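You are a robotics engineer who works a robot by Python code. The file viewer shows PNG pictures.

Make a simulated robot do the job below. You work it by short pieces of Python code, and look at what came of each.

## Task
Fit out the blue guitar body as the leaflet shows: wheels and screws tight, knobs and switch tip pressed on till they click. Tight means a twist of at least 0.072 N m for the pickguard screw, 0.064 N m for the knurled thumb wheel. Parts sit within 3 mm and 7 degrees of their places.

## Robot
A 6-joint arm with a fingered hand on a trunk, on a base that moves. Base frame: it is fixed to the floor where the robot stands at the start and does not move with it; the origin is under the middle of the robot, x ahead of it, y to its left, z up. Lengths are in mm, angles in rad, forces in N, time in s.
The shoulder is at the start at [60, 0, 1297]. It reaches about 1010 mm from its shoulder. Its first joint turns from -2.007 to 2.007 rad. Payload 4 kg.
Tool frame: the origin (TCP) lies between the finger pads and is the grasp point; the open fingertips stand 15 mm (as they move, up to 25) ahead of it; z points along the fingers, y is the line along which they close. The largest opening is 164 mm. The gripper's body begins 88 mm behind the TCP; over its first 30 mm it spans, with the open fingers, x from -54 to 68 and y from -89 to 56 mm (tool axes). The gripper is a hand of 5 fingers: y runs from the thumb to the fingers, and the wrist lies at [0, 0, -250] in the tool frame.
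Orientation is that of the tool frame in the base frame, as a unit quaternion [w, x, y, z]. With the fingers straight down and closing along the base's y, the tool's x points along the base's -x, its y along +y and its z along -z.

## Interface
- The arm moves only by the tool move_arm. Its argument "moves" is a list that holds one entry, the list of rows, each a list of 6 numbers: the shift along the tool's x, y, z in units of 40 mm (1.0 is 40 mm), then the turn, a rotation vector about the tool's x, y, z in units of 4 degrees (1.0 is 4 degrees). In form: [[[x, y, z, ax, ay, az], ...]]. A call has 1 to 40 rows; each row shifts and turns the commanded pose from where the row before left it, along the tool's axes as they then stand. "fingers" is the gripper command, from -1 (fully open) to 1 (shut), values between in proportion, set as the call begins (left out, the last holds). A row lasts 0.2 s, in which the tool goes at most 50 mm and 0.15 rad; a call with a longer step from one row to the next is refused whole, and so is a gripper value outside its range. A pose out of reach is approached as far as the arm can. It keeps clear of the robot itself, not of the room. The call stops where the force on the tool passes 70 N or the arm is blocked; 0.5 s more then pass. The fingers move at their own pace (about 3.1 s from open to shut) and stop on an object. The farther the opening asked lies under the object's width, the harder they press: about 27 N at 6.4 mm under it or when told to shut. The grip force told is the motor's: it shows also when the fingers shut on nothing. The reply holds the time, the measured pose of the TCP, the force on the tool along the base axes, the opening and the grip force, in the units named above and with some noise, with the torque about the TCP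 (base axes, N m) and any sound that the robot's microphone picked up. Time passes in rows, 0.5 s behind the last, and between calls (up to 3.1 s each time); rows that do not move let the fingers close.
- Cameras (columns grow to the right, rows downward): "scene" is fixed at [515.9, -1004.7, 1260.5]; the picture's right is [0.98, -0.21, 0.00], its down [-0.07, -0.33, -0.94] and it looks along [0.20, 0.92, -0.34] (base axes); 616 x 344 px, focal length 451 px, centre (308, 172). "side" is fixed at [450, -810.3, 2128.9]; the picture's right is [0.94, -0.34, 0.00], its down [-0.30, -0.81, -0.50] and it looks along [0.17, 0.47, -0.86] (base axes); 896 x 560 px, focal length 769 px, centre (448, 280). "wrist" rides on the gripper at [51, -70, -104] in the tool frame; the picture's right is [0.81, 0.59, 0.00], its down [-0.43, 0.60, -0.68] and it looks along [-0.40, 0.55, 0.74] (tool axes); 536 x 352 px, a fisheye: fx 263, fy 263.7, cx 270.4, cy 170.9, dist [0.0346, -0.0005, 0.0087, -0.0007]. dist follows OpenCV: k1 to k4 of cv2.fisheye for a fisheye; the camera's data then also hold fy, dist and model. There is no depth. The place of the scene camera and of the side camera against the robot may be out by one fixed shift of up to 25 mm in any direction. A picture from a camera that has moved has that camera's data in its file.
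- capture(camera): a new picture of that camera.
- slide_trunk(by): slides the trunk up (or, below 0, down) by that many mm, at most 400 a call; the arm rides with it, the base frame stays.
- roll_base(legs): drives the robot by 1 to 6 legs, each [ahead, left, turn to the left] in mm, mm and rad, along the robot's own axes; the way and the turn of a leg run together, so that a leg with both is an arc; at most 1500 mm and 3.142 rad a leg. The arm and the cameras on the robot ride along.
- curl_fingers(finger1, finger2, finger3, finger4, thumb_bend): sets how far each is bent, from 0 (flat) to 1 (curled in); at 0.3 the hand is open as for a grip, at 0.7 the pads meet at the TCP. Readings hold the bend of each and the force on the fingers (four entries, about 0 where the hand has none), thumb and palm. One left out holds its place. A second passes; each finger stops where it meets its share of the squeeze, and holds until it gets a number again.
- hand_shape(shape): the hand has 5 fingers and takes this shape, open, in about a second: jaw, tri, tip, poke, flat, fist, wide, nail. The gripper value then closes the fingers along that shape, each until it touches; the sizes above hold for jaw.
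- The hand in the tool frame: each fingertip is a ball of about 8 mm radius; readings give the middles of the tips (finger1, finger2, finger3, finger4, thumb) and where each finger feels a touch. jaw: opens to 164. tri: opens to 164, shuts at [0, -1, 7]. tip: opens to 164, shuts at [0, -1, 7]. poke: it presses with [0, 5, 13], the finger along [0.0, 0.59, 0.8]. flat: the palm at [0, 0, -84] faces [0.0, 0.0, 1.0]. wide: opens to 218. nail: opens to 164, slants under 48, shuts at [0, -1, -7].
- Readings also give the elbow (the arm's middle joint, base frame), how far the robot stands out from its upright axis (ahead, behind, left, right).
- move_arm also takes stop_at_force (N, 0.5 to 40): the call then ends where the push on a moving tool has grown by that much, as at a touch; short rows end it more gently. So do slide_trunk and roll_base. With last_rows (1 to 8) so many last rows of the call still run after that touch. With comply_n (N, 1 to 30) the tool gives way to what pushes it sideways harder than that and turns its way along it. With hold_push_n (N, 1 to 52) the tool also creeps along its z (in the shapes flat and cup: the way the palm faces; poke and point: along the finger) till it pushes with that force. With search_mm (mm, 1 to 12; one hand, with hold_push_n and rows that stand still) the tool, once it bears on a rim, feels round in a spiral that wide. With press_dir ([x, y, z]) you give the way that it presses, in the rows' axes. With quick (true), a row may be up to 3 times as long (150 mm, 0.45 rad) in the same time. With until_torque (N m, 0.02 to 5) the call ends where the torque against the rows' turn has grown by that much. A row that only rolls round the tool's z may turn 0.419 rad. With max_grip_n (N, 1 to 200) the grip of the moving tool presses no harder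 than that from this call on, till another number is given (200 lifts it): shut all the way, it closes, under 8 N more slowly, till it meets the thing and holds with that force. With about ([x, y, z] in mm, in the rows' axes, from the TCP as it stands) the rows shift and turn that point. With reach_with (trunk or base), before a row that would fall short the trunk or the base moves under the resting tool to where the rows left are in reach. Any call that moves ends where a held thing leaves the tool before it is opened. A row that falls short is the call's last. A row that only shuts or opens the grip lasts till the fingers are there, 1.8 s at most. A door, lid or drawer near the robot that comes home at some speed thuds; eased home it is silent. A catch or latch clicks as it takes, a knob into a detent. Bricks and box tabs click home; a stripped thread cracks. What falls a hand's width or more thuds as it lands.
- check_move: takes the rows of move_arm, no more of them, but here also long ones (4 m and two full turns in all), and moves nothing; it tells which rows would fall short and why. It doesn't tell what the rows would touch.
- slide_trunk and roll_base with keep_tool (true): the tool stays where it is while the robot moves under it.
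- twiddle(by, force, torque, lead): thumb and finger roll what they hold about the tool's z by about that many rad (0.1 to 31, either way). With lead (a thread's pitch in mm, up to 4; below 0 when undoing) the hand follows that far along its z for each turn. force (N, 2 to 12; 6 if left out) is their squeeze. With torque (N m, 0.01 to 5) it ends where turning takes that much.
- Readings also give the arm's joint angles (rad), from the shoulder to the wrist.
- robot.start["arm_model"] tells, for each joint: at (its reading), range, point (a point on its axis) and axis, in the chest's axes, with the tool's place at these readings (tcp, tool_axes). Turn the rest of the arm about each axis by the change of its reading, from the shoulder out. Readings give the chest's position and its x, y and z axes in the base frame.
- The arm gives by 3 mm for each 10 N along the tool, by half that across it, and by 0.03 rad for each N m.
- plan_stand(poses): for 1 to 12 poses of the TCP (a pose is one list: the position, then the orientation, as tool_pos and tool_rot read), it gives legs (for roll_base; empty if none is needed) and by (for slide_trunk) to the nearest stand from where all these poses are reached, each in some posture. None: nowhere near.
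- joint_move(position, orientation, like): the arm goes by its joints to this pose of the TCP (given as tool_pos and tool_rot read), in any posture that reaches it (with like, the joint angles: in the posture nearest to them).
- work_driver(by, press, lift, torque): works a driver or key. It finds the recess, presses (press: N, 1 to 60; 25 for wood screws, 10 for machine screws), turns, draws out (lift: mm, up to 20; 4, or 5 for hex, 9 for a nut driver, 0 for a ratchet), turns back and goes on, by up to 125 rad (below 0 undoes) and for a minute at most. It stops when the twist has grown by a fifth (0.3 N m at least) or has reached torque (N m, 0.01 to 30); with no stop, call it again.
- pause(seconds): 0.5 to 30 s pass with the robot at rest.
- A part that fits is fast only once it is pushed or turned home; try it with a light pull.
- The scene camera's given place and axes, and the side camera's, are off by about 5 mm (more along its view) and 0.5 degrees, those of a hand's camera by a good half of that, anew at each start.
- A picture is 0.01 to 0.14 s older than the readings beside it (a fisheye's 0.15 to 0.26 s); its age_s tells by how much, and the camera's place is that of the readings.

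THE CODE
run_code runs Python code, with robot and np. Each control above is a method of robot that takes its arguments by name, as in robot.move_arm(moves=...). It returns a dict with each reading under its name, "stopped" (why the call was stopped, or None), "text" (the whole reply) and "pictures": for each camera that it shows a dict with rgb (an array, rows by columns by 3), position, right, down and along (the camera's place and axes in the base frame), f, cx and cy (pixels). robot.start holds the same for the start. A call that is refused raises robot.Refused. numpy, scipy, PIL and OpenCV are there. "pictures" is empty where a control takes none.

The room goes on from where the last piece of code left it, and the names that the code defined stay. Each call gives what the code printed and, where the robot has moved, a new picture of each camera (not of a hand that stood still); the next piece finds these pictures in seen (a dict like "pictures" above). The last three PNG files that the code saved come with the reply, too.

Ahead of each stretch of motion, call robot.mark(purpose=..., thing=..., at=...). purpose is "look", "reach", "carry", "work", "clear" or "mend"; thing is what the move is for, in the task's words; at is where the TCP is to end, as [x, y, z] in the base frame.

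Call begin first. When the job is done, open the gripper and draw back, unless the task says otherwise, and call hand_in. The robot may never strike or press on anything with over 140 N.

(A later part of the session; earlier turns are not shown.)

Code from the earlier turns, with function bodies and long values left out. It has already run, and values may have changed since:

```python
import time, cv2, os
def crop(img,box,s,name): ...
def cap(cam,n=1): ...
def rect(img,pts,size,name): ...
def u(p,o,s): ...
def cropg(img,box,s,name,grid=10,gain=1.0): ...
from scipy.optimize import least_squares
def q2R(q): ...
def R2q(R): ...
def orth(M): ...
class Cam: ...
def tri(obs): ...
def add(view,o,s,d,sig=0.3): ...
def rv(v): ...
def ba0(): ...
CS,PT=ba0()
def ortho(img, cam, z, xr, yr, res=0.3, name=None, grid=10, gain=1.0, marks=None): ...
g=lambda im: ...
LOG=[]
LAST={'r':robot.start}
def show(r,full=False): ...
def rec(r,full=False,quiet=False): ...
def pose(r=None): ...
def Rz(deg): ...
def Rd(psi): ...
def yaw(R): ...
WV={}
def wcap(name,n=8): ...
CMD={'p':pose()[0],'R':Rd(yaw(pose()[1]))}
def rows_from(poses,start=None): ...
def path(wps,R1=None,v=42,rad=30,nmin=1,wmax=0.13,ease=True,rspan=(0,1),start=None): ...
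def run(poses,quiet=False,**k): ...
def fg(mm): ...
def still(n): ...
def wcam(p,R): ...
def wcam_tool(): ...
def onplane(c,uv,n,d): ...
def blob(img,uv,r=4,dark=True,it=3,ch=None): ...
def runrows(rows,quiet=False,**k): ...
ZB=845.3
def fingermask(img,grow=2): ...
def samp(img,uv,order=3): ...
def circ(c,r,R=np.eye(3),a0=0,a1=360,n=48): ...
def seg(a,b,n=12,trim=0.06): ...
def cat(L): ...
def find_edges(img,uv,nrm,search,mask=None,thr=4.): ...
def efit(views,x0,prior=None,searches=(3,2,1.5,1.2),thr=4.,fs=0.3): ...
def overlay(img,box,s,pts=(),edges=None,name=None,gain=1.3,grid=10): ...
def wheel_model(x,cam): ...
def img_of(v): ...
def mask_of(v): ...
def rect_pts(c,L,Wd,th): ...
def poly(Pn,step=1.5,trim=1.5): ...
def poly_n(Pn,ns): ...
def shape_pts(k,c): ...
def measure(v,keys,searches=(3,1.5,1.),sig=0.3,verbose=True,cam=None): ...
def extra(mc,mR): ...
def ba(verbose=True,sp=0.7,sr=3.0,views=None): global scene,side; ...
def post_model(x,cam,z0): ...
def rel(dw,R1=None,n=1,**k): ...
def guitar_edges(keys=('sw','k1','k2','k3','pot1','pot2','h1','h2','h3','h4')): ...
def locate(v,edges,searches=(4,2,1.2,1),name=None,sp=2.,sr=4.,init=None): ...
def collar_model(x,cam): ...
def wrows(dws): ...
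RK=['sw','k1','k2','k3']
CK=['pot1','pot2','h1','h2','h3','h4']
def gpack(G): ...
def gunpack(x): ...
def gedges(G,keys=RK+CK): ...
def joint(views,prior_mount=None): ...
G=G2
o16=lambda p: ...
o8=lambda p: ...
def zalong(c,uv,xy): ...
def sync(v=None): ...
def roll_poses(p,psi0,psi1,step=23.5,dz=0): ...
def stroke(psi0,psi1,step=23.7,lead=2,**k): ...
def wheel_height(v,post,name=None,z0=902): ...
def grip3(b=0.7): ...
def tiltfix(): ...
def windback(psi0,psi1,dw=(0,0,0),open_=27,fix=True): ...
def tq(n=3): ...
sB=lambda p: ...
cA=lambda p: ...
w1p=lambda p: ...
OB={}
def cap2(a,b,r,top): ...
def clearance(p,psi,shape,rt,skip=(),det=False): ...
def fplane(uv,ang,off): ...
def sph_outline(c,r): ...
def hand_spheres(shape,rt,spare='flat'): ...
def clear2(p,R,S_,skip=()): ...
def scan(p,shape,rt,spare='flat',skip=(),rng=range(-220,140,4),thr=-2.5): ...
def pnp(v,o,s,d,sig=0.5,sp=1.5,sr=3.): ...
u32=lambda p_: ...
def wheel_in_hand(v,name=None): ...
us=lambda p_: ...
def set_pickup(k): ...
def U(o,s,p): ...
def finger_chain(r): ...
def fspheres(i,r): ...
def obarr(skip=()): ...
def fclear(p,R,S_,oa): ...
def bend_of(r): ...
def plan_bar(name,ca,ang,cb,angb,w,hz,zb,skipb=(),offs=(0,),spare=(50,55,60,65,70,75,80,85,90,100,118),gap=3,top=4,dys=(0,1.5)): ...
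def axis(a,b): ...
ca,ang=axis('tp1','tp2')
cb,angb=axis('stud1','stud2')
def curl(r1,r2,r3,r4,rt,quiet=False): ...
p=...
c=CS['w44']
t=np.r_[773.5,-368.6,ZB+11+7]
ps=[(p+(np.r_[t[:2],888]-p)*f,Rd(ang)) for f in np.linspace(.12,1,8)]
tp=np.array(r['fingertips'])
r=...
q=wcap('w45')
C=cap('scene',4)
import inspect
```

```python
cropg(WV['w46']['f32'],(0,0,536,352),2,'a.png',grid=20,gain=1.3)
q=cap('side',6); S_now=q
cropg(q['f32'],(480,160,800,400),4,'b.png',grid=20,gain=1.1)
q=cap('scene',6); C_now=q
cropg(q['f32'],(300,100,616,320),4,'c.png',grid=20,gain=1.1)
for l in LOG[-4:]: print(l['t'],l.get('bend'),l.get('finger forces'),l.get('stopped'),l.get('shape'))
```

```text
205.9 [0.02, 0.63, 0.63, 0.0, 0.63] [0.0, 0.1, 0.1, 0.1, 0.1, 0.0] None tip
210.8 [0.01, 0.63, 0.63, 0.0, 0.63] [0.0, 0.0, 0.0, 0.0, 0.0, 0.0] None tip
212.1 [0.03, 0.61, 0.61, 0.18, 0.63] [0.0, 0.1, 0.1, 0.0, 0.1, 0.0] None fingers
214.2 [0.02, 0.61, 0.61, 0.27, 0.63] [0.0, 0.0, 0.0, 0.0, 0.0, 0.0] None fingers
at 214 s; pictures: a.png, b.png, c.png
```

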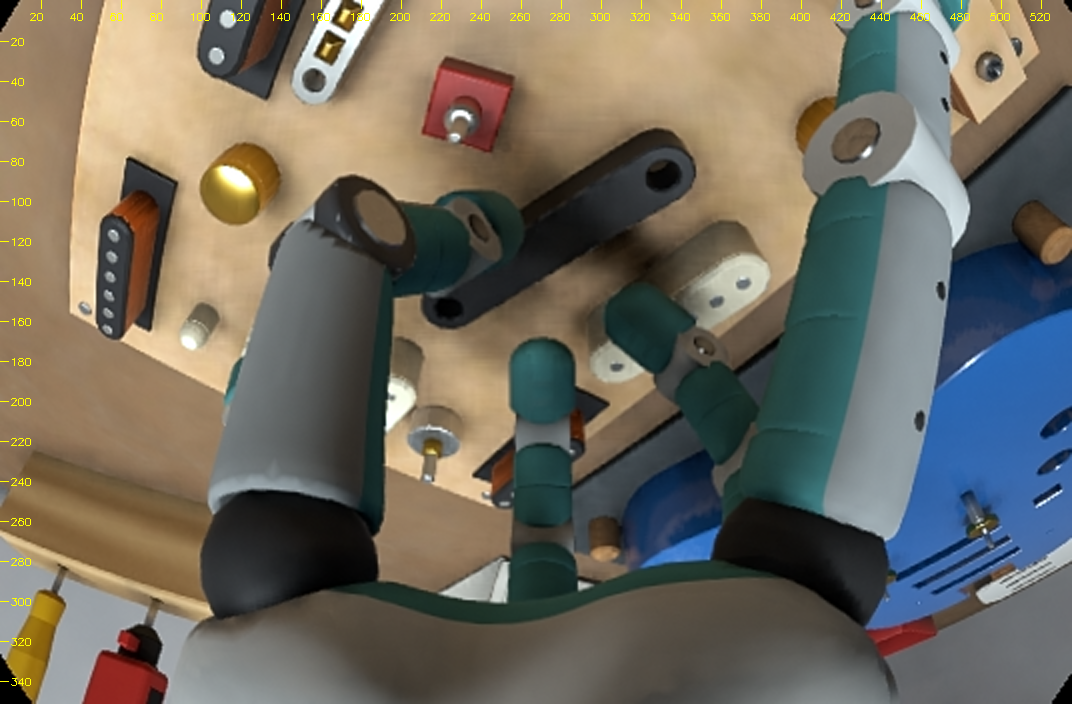

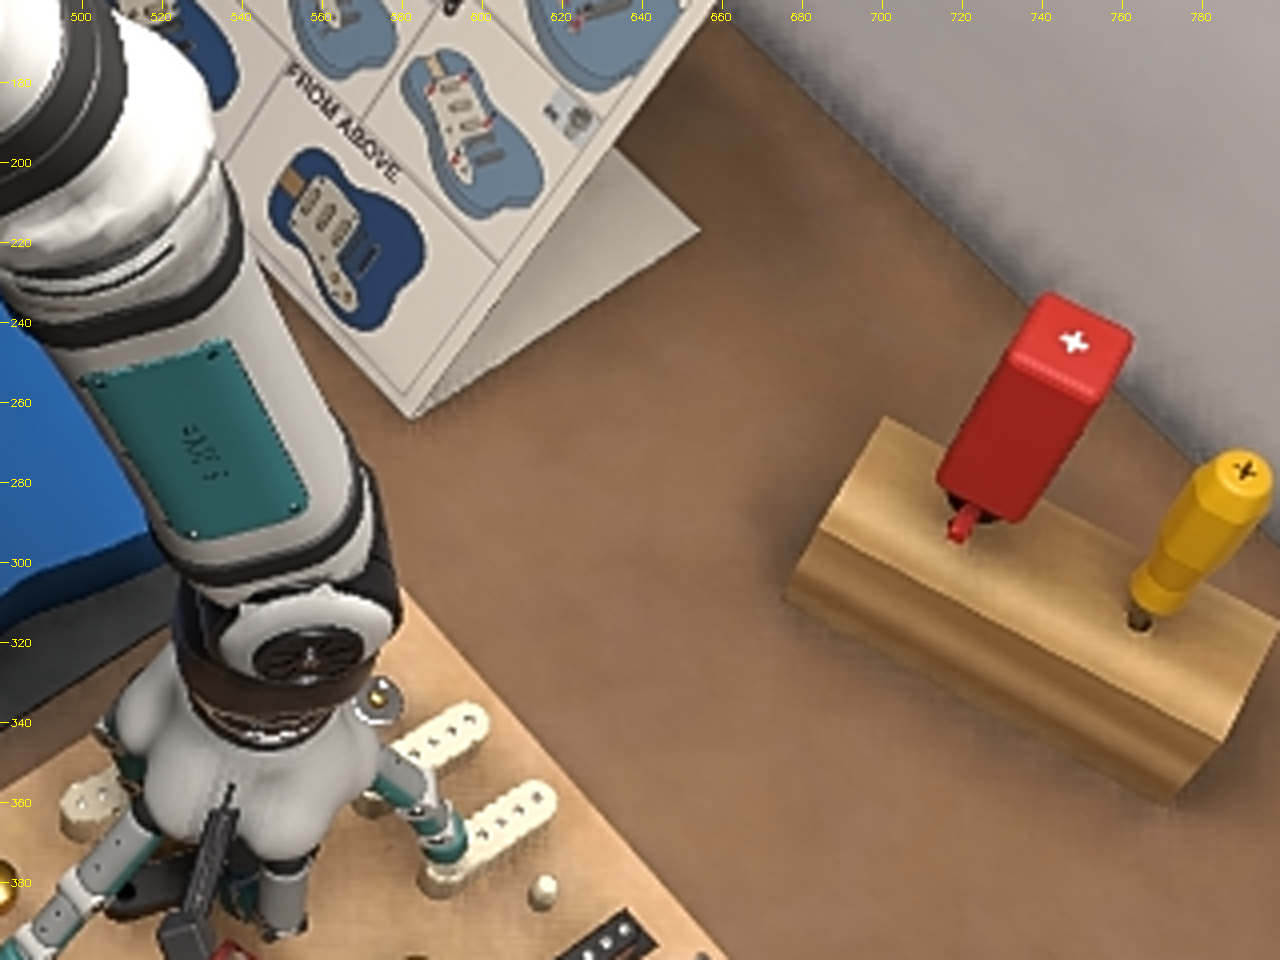

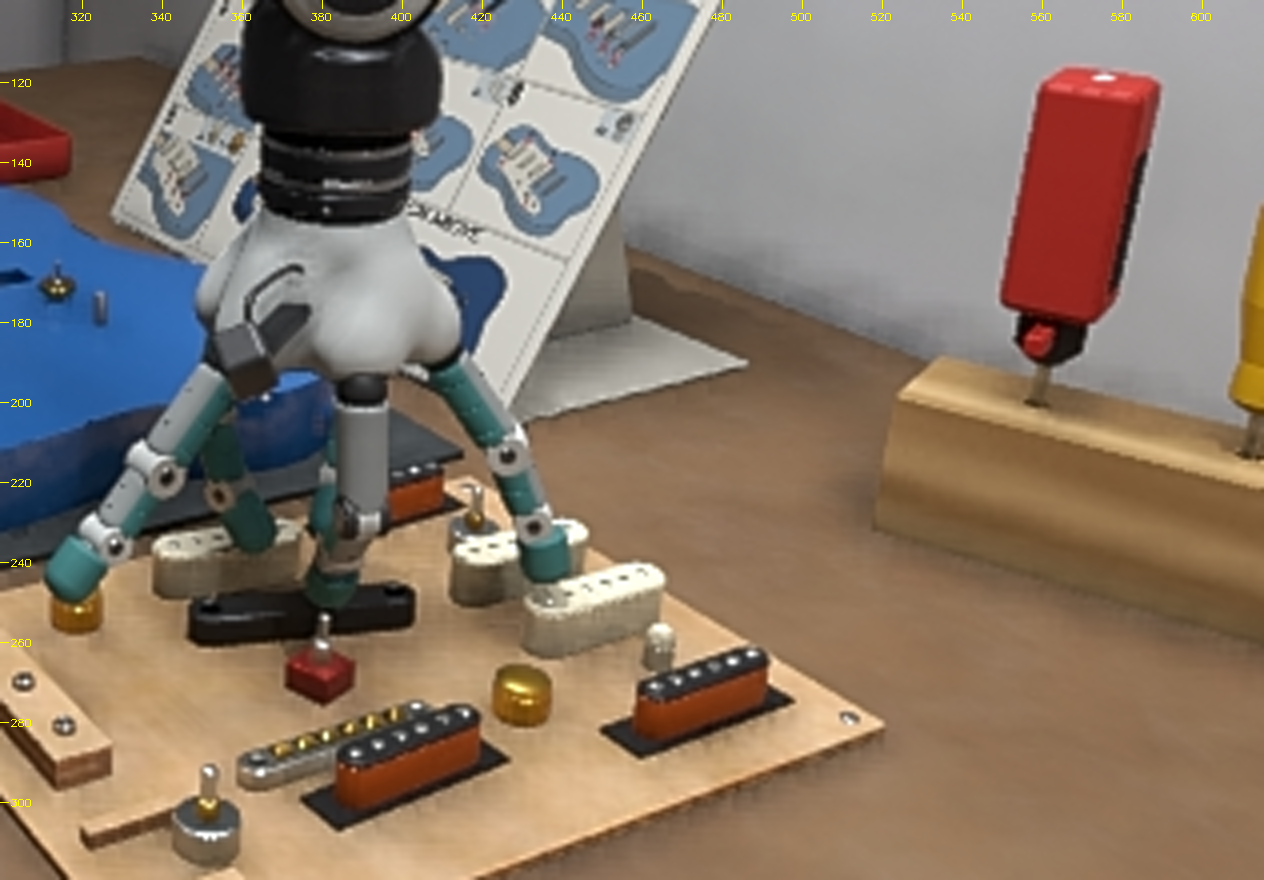

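```python
robot.mark(purpose='reach',thing='tailpiece',at=[773.5,-368.6,863.3])
r=curl(None,None,None,64,None)
print(r['text'])
```

```text
{'t': 215.5, 'tool_pos': [773.8, -368.4, 888.7], 'tool_rot': [0.0, 0.021, 1.0, 0.003], 'wrist_force': [0.0, -0.2, 0.0], 'wrist_torque': [-0.03, -0.01, 0.02], 'finger_gap': 97.4, 'finger_force': 0.1, 'stopped': None}
   >> ['mean force: [0.08, 0.08, -0.02]']
   r [116.21  25.91  26.14  85.07  23.31] z [-8.5  7.2  5.7  7.4  6.8] ff [0.0, 0.0, 0.0, 0.0, 0.0, 0.0] [0.0, 0.61, 0.61, 0.32, 0.63]
t: 215.5
tool_pos: [773.8, -368.4, 888.7]
tool_rot: [0.0, 0.021, 1.0, 0.003]
wrist_force: [0.0, -0.2, 0.0]
mean force: [0.08, 0.08, -0.02]
wrist_torque: [-0.03, -0.01, 0.02]
finger_gap: 97.4
finger_force: 0.1
shape: fingers
bend: [0.0, 0.61, 0.61, 0.32, 0.63]
finger forces: [0.0, 0.0, 0.0, 0.0, 0.0, 0.0]
fingertips: [[110.4, -36.3, -8.5], [14.9, 21.2, 7.2], [-15.3, 21.2, 5.7], [-81.0, -26.0, 7.4], [0.5, -23.3, 6.8]]
joint angles: [0.494, 0.833, 0.0, 1.957, 0.014, 0.351, -1.785]
elbow: [599.2, -326.9, 1507.4]
trunk travel left (down, up): [-825.0, 165.0]
robot x, y, heading: [265.0, -274.8, 0.251]
stands out: [553.0, 309.0, 316.0, 308.0]
chest position: [265.7, -273.0, 1296.8]
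chest axes: [[0.969, 0.247, -0.0015], [-0.247, 0.969, 0.0001], [0.0015, 0.0002, 1.0]]
at 215 s; pictures: scene, wrist, side
```

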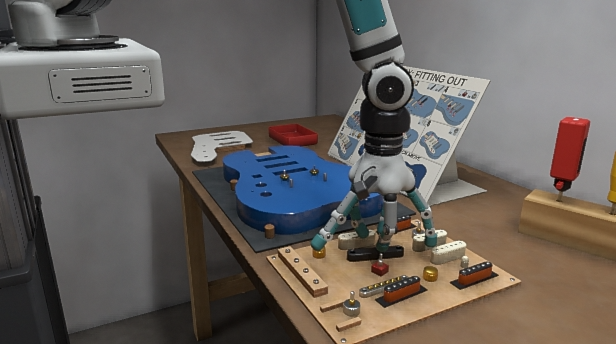

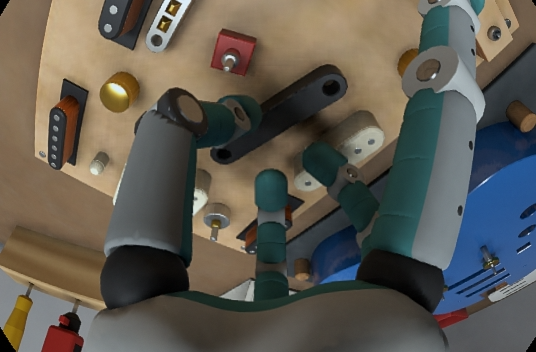

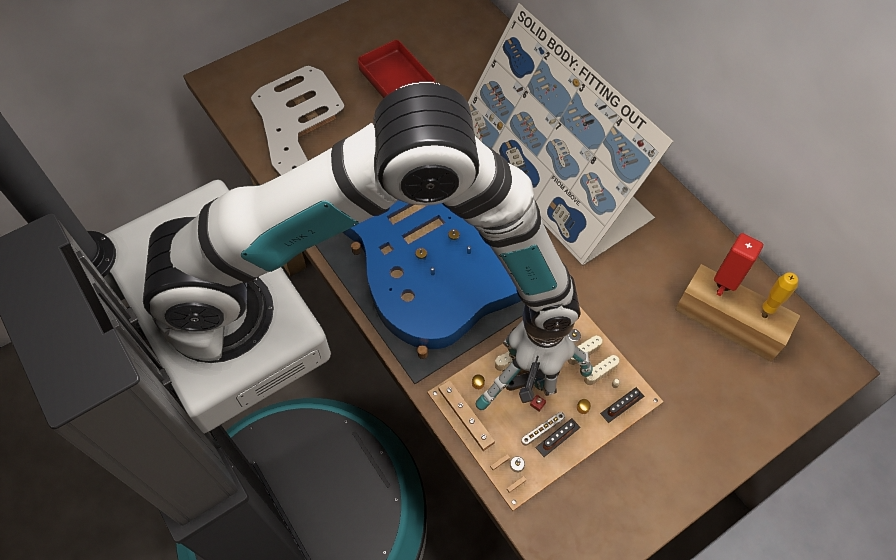

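```python
r=run(still(3),max_grip_n=200)
tp=np.array(r['fingertips']); print(np.hypot(tp[:,0],tp[:,1]),r['bend'])
```

```text
{'t': 216.6, 'tool_pos': [773.8, -368.4, 888.7], 'tool_rot': [0.0, 0.021, 1.0, 0.003], 'wrist_force': [0.0, 0.3, 0.4], 'wrist_torque': [0.04, 0.04, 0.01], 'finger_gap': 105.5, 'finger_force': 0.1, 'stopped': None}
   >> ['mean force: [0.19, 0.05, 0.22]', "joints allow a turn about the tool's z of: [4.712, -1.222]"]
   err [0.3 0.2 0.7] [ 0.34 -0.01 -0.4 ] tips [[117.0, -37.7, -16.2], [14.9, 21.2, 7.2], [-15.3, 21.2, 5.7], [-63.9, -21.9, 7.5], [0.5, -23.3, 6.8]] ff [0.0, 0.0, 0.0, 0.0, 0.0, 0.0]
[122.92  25.91  26.14  67.55  23.31] [0.0, 0.61, 0.61, 0.41, 0.63]
at 217 s; pictures: scene, wrist, side
```

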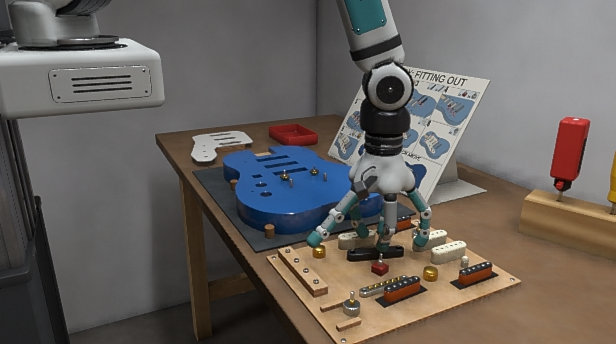

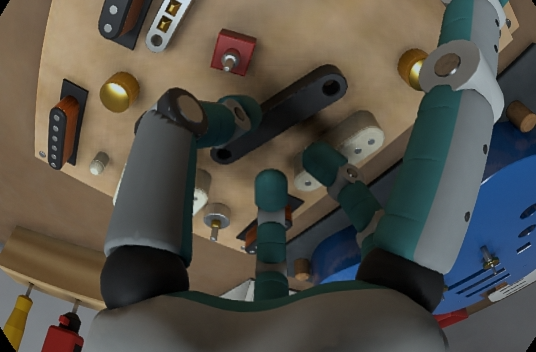

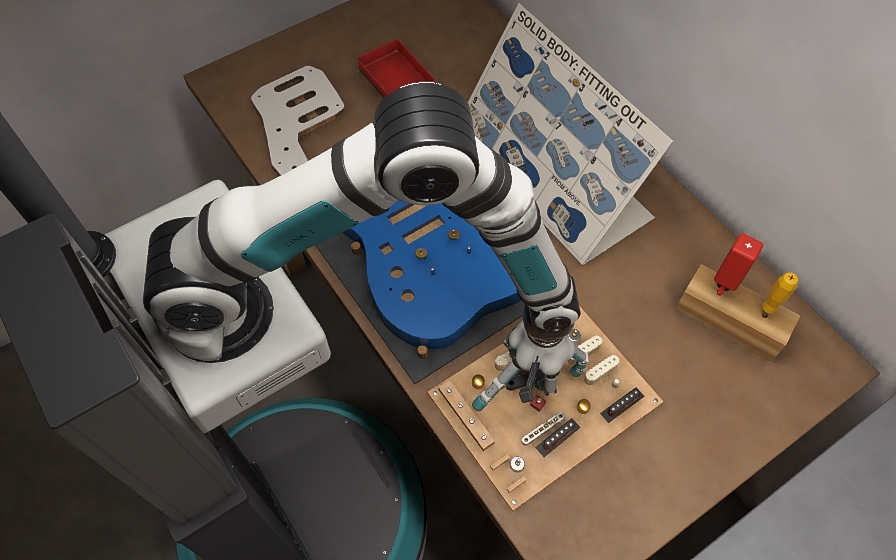

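```python
wcap('w47'); p,R=pose(); c=wcam(p,R)
cropg(WV['w47']['f32'],(190,40,400,200),6,'a.png',grid=10,gain=1.6)
a=c.onz((331.3,87.3),859.2); b=c.onz((223.3,153.7),859.2); print(a,b,(a+b)/2,np.linalg.norm(a-b),np.degrees(np.arctan2(*(b-a)[1::-1])))
print(R.T@((a+b)/2-p))
oa=obarr(('tail',)) if 'tail' in OB else None; print(OB.keys())
for i,r_ in ((0,123),(1,26),(2,26),(3,67),(4,23.3)):
    print(i,fclear(np.r_[p[:2],863.3],R,fspheres(i,r_),obarr()))
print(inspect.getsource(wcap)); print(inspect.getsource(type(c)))
```

```text
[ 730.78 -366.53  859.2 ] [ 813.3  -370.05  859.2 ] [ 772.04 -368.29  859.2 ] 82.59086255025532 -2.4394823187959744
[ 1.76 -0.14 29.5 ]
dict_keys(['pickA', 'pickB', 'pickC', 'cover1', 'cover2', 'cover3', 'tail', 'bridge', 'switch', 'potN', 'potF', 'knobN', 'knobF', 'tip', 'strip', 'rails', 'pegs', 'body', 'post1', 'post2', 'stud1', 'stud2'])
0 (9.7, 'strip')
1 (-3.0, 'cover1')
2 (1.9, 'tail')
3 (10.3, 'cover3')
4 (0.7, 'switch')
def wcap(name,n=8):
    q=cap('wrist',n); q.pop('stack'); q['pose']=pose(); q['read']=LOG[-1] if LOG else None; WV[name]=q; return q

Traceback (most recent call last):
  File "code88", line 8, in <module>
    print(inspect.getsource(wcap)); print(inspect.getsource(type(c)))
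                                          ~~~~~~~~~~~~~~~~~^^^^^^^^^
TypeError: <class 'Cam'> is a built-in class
at 217 s; pictures: a.png
```

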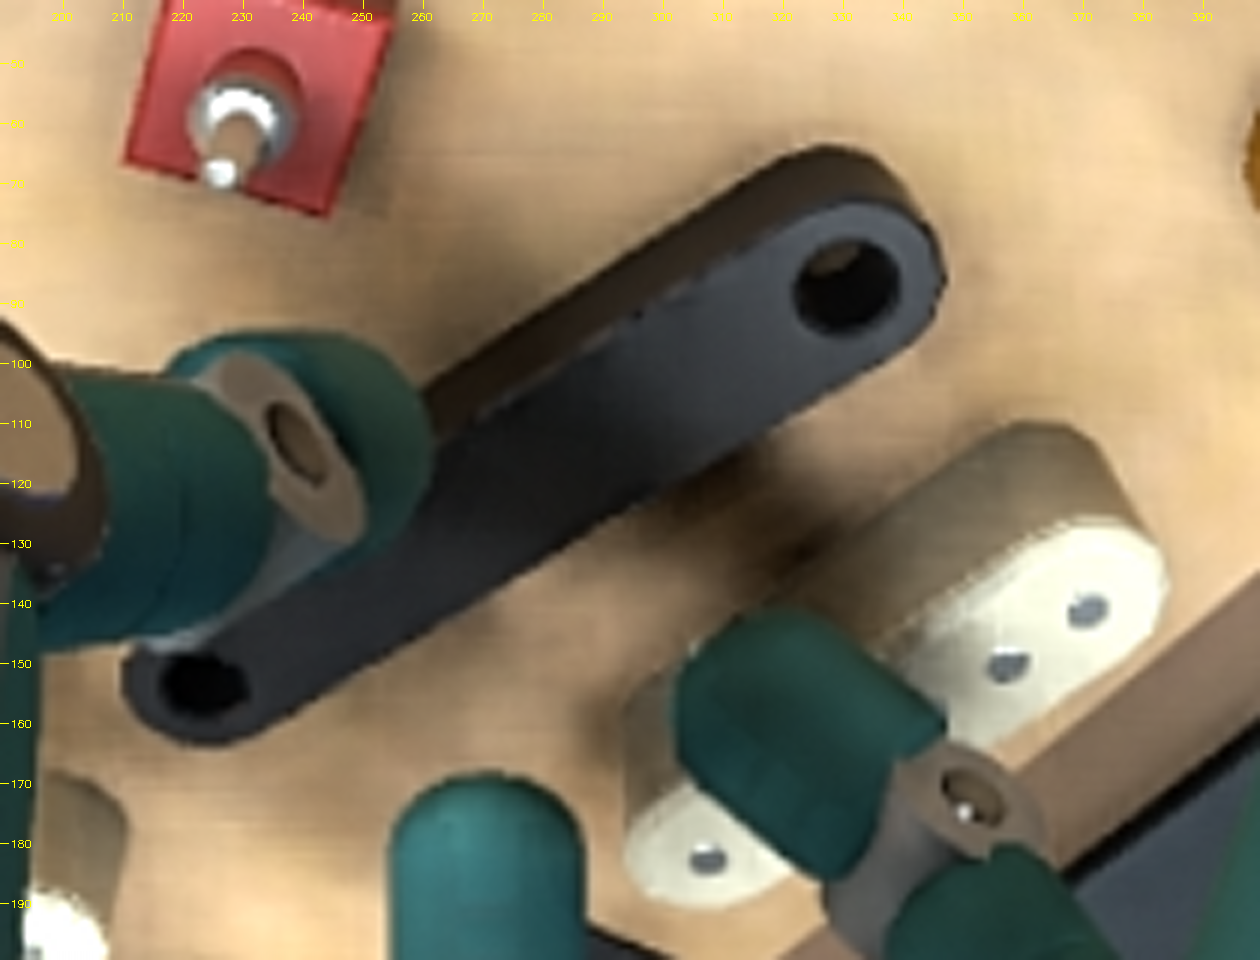

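```python
r=run(path([[773.0,-369.0,863.0]],v=6),stop_at_force=4)
if not r['stopped']:
    r=run(still(1),max_grip_n=14,quiet=True)
    r=curl(None,0.72,0.72,None,0.72)
```

```text
{'t': 218.4, 'tool_pos': [773.1, -368.9, 868.9], 'tool_rot': [0.0, 0.021, 1.0, 0.003], 'wrist_force': [-1.0, 0.3, 0.9], 'wrist_torque': [0.04, 0.0, -0.03], 'finger_gap': 105.5, 'finger_force': 0.0, 'stopped': "stopped in row 7: the force on the tool changed by as much as was asked; the commanded pose now lies on the row's line, as far along as the tool got"}
   >> ['touch: [-, [25.5, 38.9, -0.2], -, -, -]', "joints allow a turn about the tool's z of: [4.712, -1.222]", "stopped in row 7: the force on the tool changed by as much as was asked; the commanded pose now lies on the row's line, as far along as the tool got"]
   err [0. 0. 0.] [ 0.34 -0.01 -0.4 ] tips [[117.0, -37.7, -16.2], [15.6, 20.5, 7.0], [-15.3, 21.2, 5.7], [-61.3, -20.2, 5.8], [0.5, -23.3, 6.8]] ff [0.1, 0.4, 0.0, 0.0, 0.0, 0.1]
at 218 s; pictures: scene, wrist, side
```

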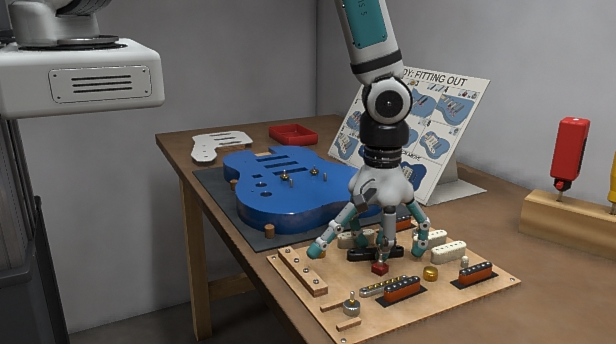

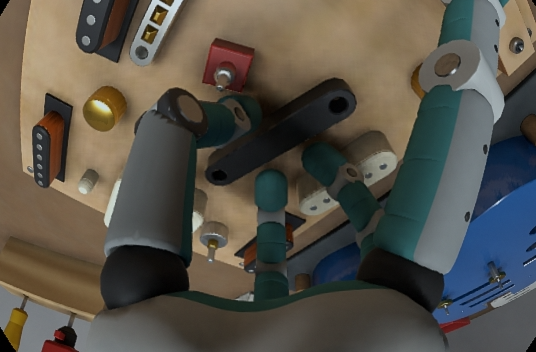

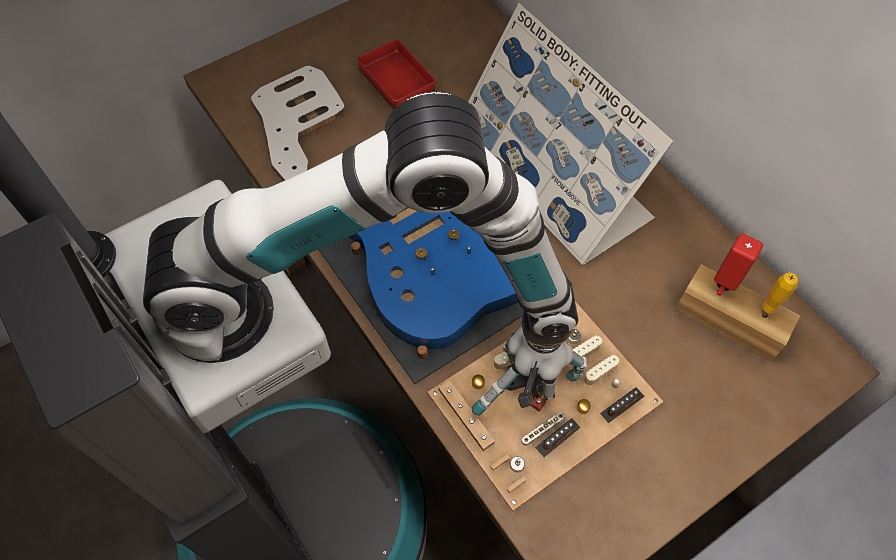

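```python
r=run(path([[773.1,-363.8,868.7]],v=2.5),stop_at_force=5)
if not r['stopped']:
    r=run(path([[773.0,-369.4,868.0],[773.0,-369.6,863.0]],v=3,rad=2),stop_at_force=4)
```

```text
{'t': 219.5, 'tool_pos': [773.4, -365.4, 869.3], 'tool_rot': [0.0, 0.021, 1.0, 0.003], 'wrist_force': [0.1, 0.3, 0.5], 'wrist_torque': [-0.01, -0.01, -0.04], 'finger_gap': 105.5, 'finger_force': 0.1, 'stopped': None}
   >> ["joints allow a turn about the tool's z of: [4.712, -1.222]"]
   err [ 0.3 -1.6  0.6] [ 0.34 -0.01 -0.4 ] tips [[117.0, -37.7, -16.2], [15.6, 20.5, 7.0], [-15.3, 21.2, 5.7], [-61.3, -20.2, 5.8], [0.5, -23.3, 6.8]] ff [0.0, 0.0, 0.0, 0.1, 0.0, 0.0]
{'t': 221.1, 'tool_pos': [772.6, -370.3, 863.7], 'tool_rot': [0.0, 0.021, 1.0, 0.003], 'wrist_force': [0.2, 0.2, 0.9], 'wrist_torque': [-0.03, -0.02, -0.01], 'finger_gap': 105.5, 'finger_force': 0.0, 'stopped': None}
   >> ["joints allow a turn about the tool's z of: [4.712, -1.222]"]
   err [-0.4 -0.7  0.7] [ 0.34 -0.01 -0.4 ] tips [[117.0, -37.7, -16.2], [15.6, 20.5, 7.0], [-15.3, 21.2, 5.7], [-61.3, -20.2, 5.8], [0.5, -23.3, 6.8]] ff [0.0, 0.0, 0.0, 0.0, 0.1, 0.1]
at 221 s; pictures: scene, wrist, side
```

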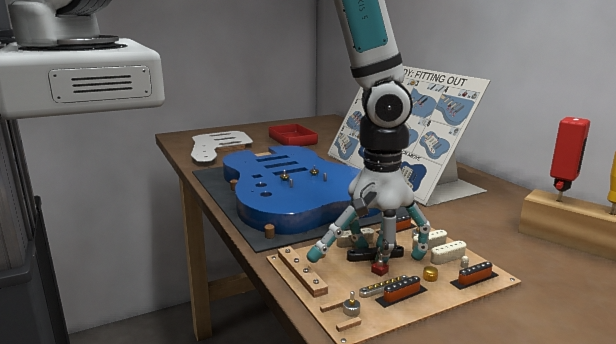

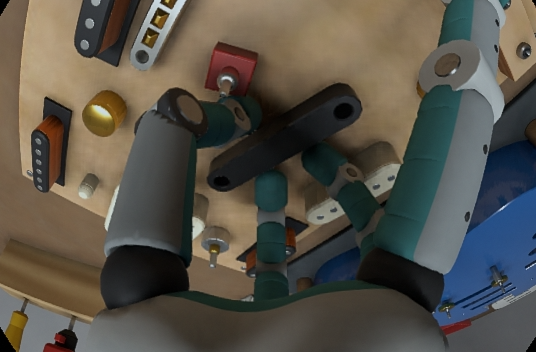

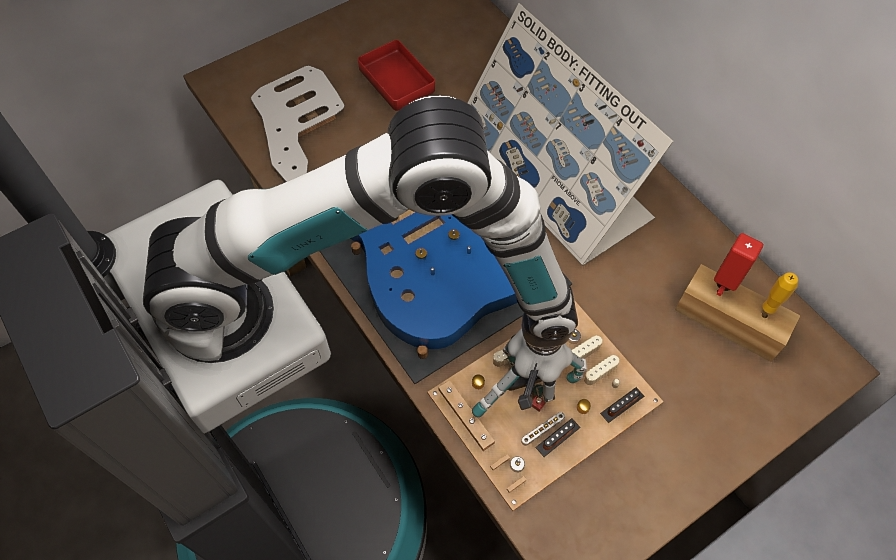

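```python
r=run(still(1),max_grip_n=14,quiet=True)
r=curl(None,0.72,0.72,None,0.72)
```

```text
{'t': 222.7, 'tool_pos': [773.5, -370.6, 865.0], 'tool_rot': [0.001, 0.021, 1.0, 0.002], 'wrist_force': [-0.2, -1.8, 3.2], 'wrist_torque': [0.02, 0.01, 0.01], 'finger_gap': 108.6, 'finger_force': 8.2, 'stopped': None}
   >> ['mean force: [-0.13, -0.45, 1.34]', 'touch: [-, [13.1, 12.5, 12.3], [-12.7, 12.5, 9.5], -, [-0.2, -7.3, 9.3]]']
   r [124.75  21.61  22.58  64.54  12.  ] z [-16.1   9.7   9.4   5.8   9.1] ff [0.1, 5.6, 3.2, 0.0, 7.5, 0.0] [0.0, 0.62, 0.62, 0.42, 0.7]
at 223 s; pictures: scene, wrist, side
```

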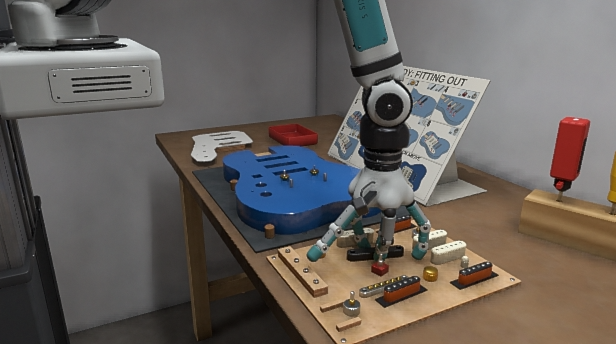

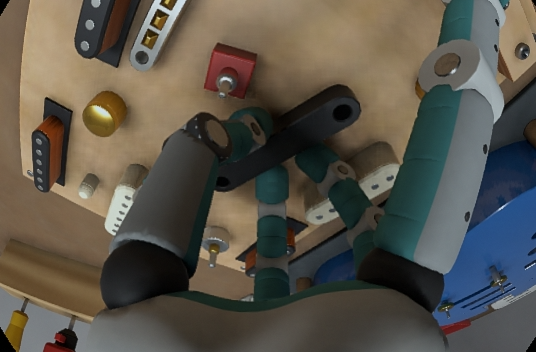

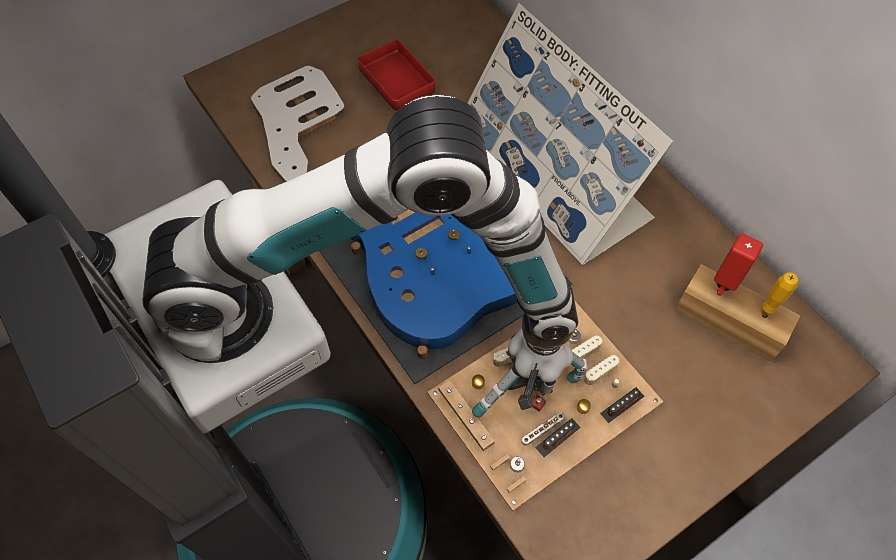

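```python
Rt=Rd(14.9); off=Rd(14.47)@np.array([1.7,2.6,0]); tg=np.r_[cb[:2]-off[:2],933]
robot.mark(purpose='carry',thing='tailpiece',at=[tg[0],tg[1],910])
p0=CMD['p'].copy()
ps=path([[p0[0],p0[1],880]],v=7,ease=False)
ps2=path([[p0[0],p0[1],950],[tg[0],tg[1],950],tg],Rt,v=36,rad=35,rspan=(.25,.8),start=ps[-1])
r=run(ps+ps2+[ps2[-1]])
wcap('w48'); cropg(WV['w48']['f32'],(170,20,420,220),5,'a.png',grid=10,gain=1.6)
```

```text
{'t': 226.8, 'tool_pos': [714.0, -120.0, 931.3], 'tool_rot': [0.001, -0.129, 0.992, 0.002], 'wrist_force': [-0.3, 0.1, 0.0], 'wrist_torque': [0.0, 0.04, 0.01], 'finger_gap': 109.5, 'finger_force': 10.3, 'stopped': None}
   >> ['touch: [-, [12.4, 20.0, 8.9], [-12.9, 18.1, 9.3], -, [0.5, 0.3, 7.2]]', "joints allow a turn about the tool's z of: [4.538, -1.396]"]
   err [ 1.58  0.57 -1.7 ] [ 0.24 -0.08 -0.08] tips [[118.5, -39.0, -16.1], [12.8, 24.9, 12.5], [-14.0, 24.5, 12.3], [-61.3, -20.2, 5.8], [0.2, -4.3, 4.9]] ff [0.0, 4.8, 5.3, 0.0, 9.8, 0.1]
at 227 s; pictures: scene, wrist, side, a.png
```

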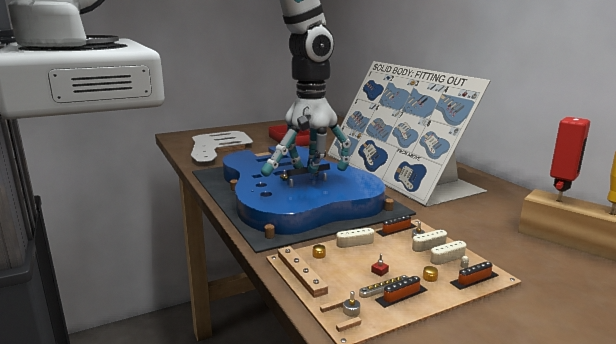

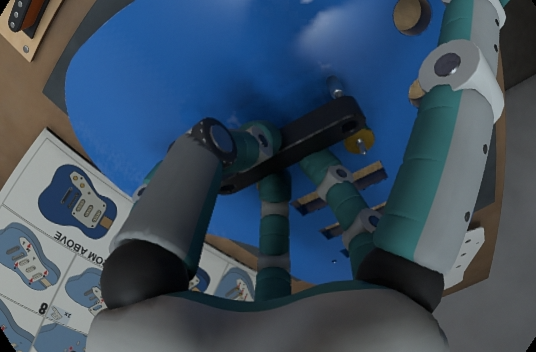

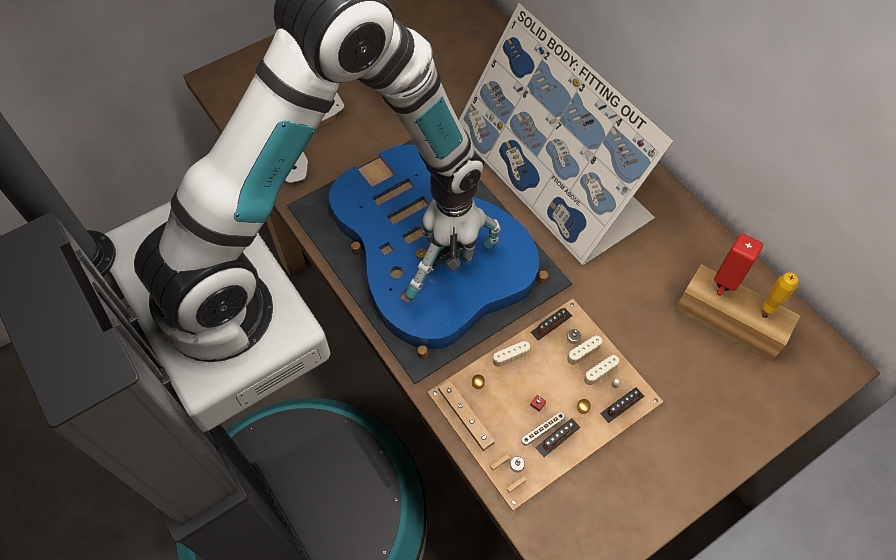

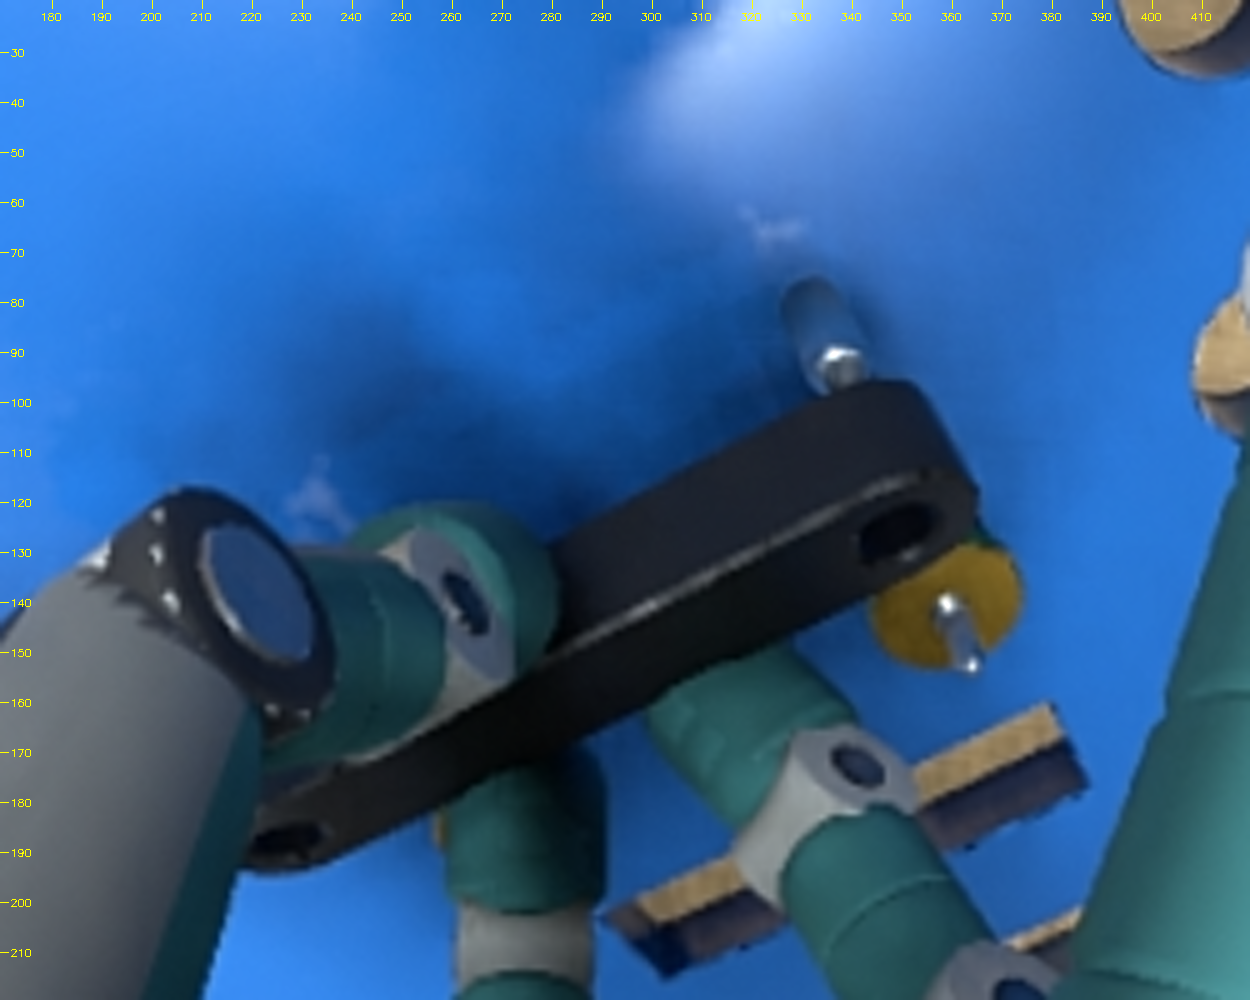

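```python
print(LAST['r']['bend'])
wcap('w48',12)
def stad(L,W,z,side=None,n=24):
    h=L/2-W/2; parts=[]
    if side in (None,-1): parts.append(seg([-h,-W/2,z],[h,-W/2,z],n,0.0))
    if side in (None,1): parts.append(seg([h,W/2,z],[-h,W/2,z],n,0.0))
    return parts
def xf(E,x,R=None):
    R=rv(np.array(x[3:6])/100) if R is None else R
    return E[0]@R.T+x[:3],E[1]@R.T
# tool-frame camera
ctm=wcam(np.zeros(3),np.eye(3))
# manual correspondences first: hole centres on top face
h1=U((170,20),5,(897,530)); h2=U((170,20),5,(288,840))
def f(x):
    X=np.array([[41.1,0,0],[-41.1,0,0]])@rv(x[3:6]/100).T+x[:3]
    return np.r_[(ctm.proj(X)-np.array([h1,h2])).ravel()/.5,(x-np.array([1.7,9,2,25,0,0]))/np.array([2,3,3,10,3,3])]
x=least_squares(f,np.array([1.7,9,2,25,0,0.])).x; print(x,f(x))
TP=cat(stad(103,21,0)+stad(103,21,14,-1)+[circ([41.1,0,0],5),circ([-41.1,0,0],5),circ([41.1,0,0],10.5,a0=-90,a1=90,n=20),circ([-41.1,0,0],10.5,a0=90,a1=270,n=20),circ([41.1,0,14],10.5,a0=-90,a1=20,n=14)])
overlay(WV['w48']['f32'],(170,60,420,220),5,[ctm.proj(xf(TP,x)[0])],name='a.png',gain=2.5)
xtp=x
```

```text
[0.0, 0.59, 0.59, 0.42, 0.72]
[ 1.2   9.63  3.66 24.98  2.66  1.42] [ 0.06 -0.14 -0.05  0.17 -0.25  0.21  0.55 -0.    0.89  0.47]
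at 227 s; pictures: a.png
```

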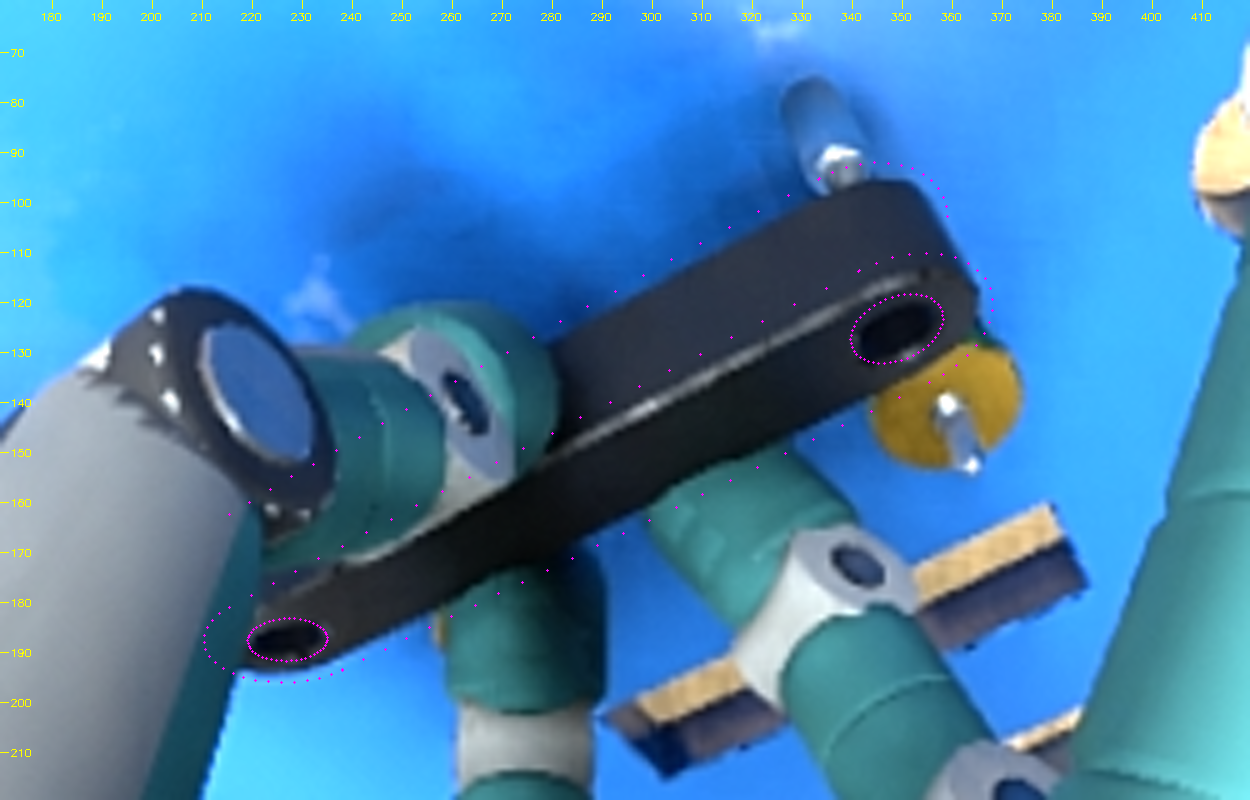

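```python
def tp_model(L,W,H,rh,s,xmin=-100):
    h=L/2-W/2
    E=cat(stad(L,W,0,1,30)+stad(L,W,H,-1,30)+stad(L,W,0,-1,30)+[circ([s,0,0],rh,n=24),circ([-s,0,0],rh,n=24),circ([h,0,0],W/2,a0=-90,a1=90,n=20),circ([-h,0,0],W/2,a0=90,a1=170,n=10),circ([h,0,H],W/2,a0=-90,a1=-10,n=14)])
    return E
v='w47'; p,R=WV[v]['pose']; img=WV[v]['f32']; m=fingermask(img) if True else None
def fn47(x):
    E=xf(tp_model(*x[6:11]),x); return ctm,E[0],E[1]
x0=np.array([1.76,-.14,29.5,0,0,0,101,18.5,14,4.6,41.2])
x,sd,D,rms=efit([(np.clip(img*1.6,0,255),m,fn47)],x0,prior=lambda x:np.r_[(x[2]-29.5)/.1,x[3]/.2,x[4]/.2,(x[10]-41.1)/.3]*1,searches=(3,2,1.2),thr=3)
print(x,sd,rms); x47=x
overlay(img,(190,40,400,200),6,[ctm.proj(fn47(x)[1])],D[0],name='a.png',gain=2)
```

```text
[  1.54   0.69  29.5    0.02   0.11  -0.33 101.22  17.64  15.91   5.23  41.23] [0.07 0.06 0.1  0.2  0.19 0.13 0.16 0.07 0.18 0.04 0.07] 0.2789675470626658
at 227 s; pictures: a.png
```

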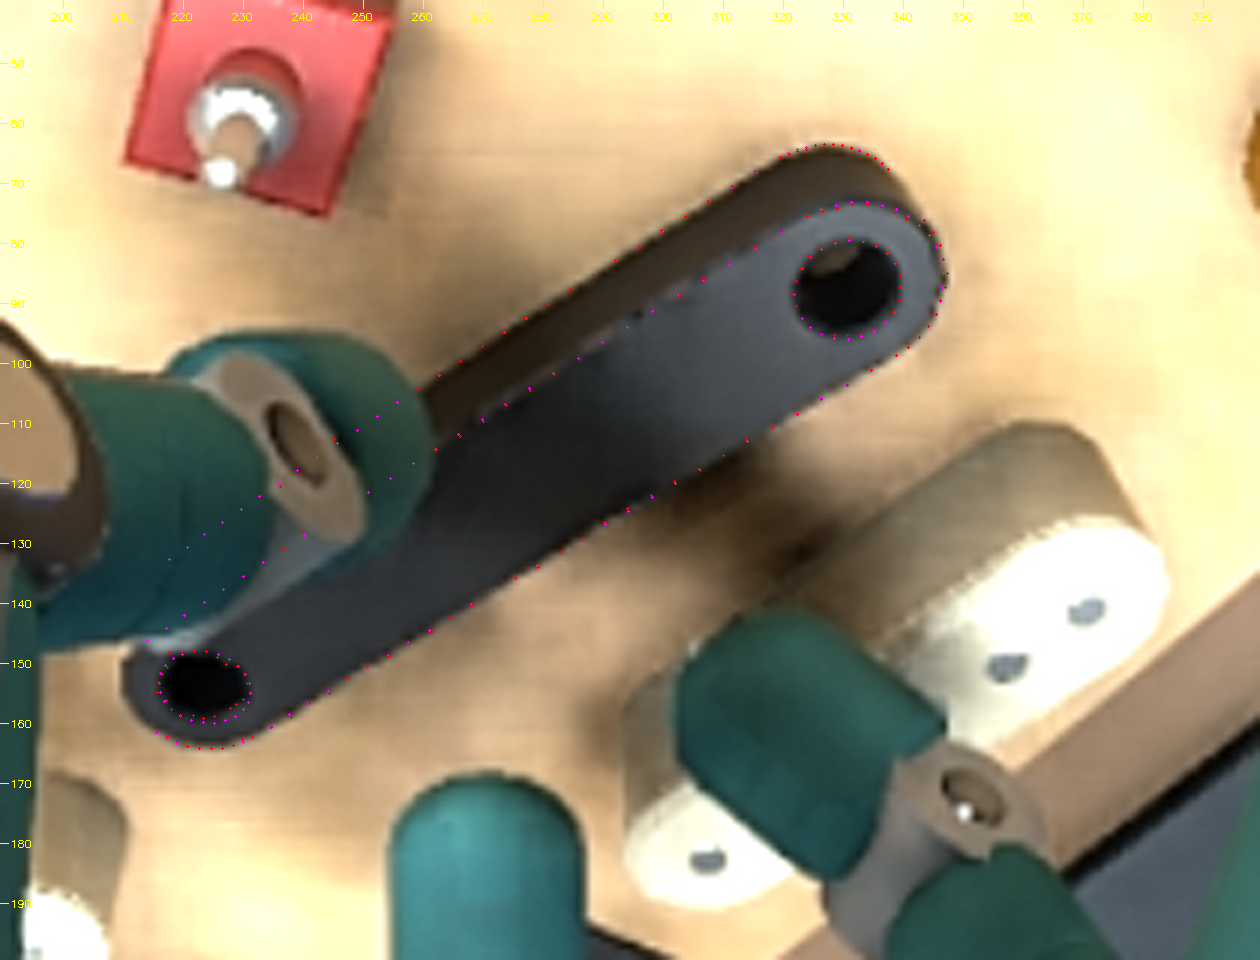

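```python
img=WV['w48']['f32']; m=fingermask(img)
mm=np.zeros(m.shape,np.uint8); cv2.fillPoly(mm,[np.array([(170,110),(240,115),(280,120),(283,150),(260,168),(225,178),(218,195),(170,220)])],1); m=m|(mm>0)
TPM=tp_model(*x47[6:11])
def fn48(x):
    E=xf(TPM,x); return ctm,E[0],E[1]
for t0 in (25,35):
    x0=xtp.copy(); x0[3]=t0
    x,sd,D,rms=efit([(np.clip(img*2.5,0,400),m,fn48)],x0,searches=(3,2,1.2,1),thr=3)
    print(x,sd,rms,D[0][1].sum())
xtp=x
overlay(img,(170,60,420,220),5,[ctm.proj(fn48(x)[1])],D[0],name='a.png',gain=2.5)
print(RK,CK)
pR=locate('w48',gedges(G),name='b.png')
c=CS['w48']; print(c.proj(PT['stud1']) if 'stud1' in PT else G.keys(), U((170,20),5,(843,368)), c.proj(PT['post1']),U((170,20),5,(972,667)))
```

```text
[ 1.12  8.39  1.92 34.18  5.08 -0.84] [0.05 0.15 0.2  0.39 0.37 0.41] 0.3630282987385471 115
[ 1.18  8.06  1.45 34.59  5.86 -1.86] [0.05 0.15 0.2  0.39 0.36 0.41] 0.36638180183873487 114
['sw', 'k1', 'k2', 'k3'] ['pot1', 'pot2', 'h1', 'h2', 'h3', 'h4']
locate w48 [ 0.74  0.21  0.63  1.43 -0.49 -0.02] [0.23 0.37 0.35 1.31 1.79 1.27] rms 0.23 n 60
[338.77  93.45] [338.6  93.6] [364.54 152.15] [364.4 153.4]
at 227 s; pictures: a.png, b.png
```

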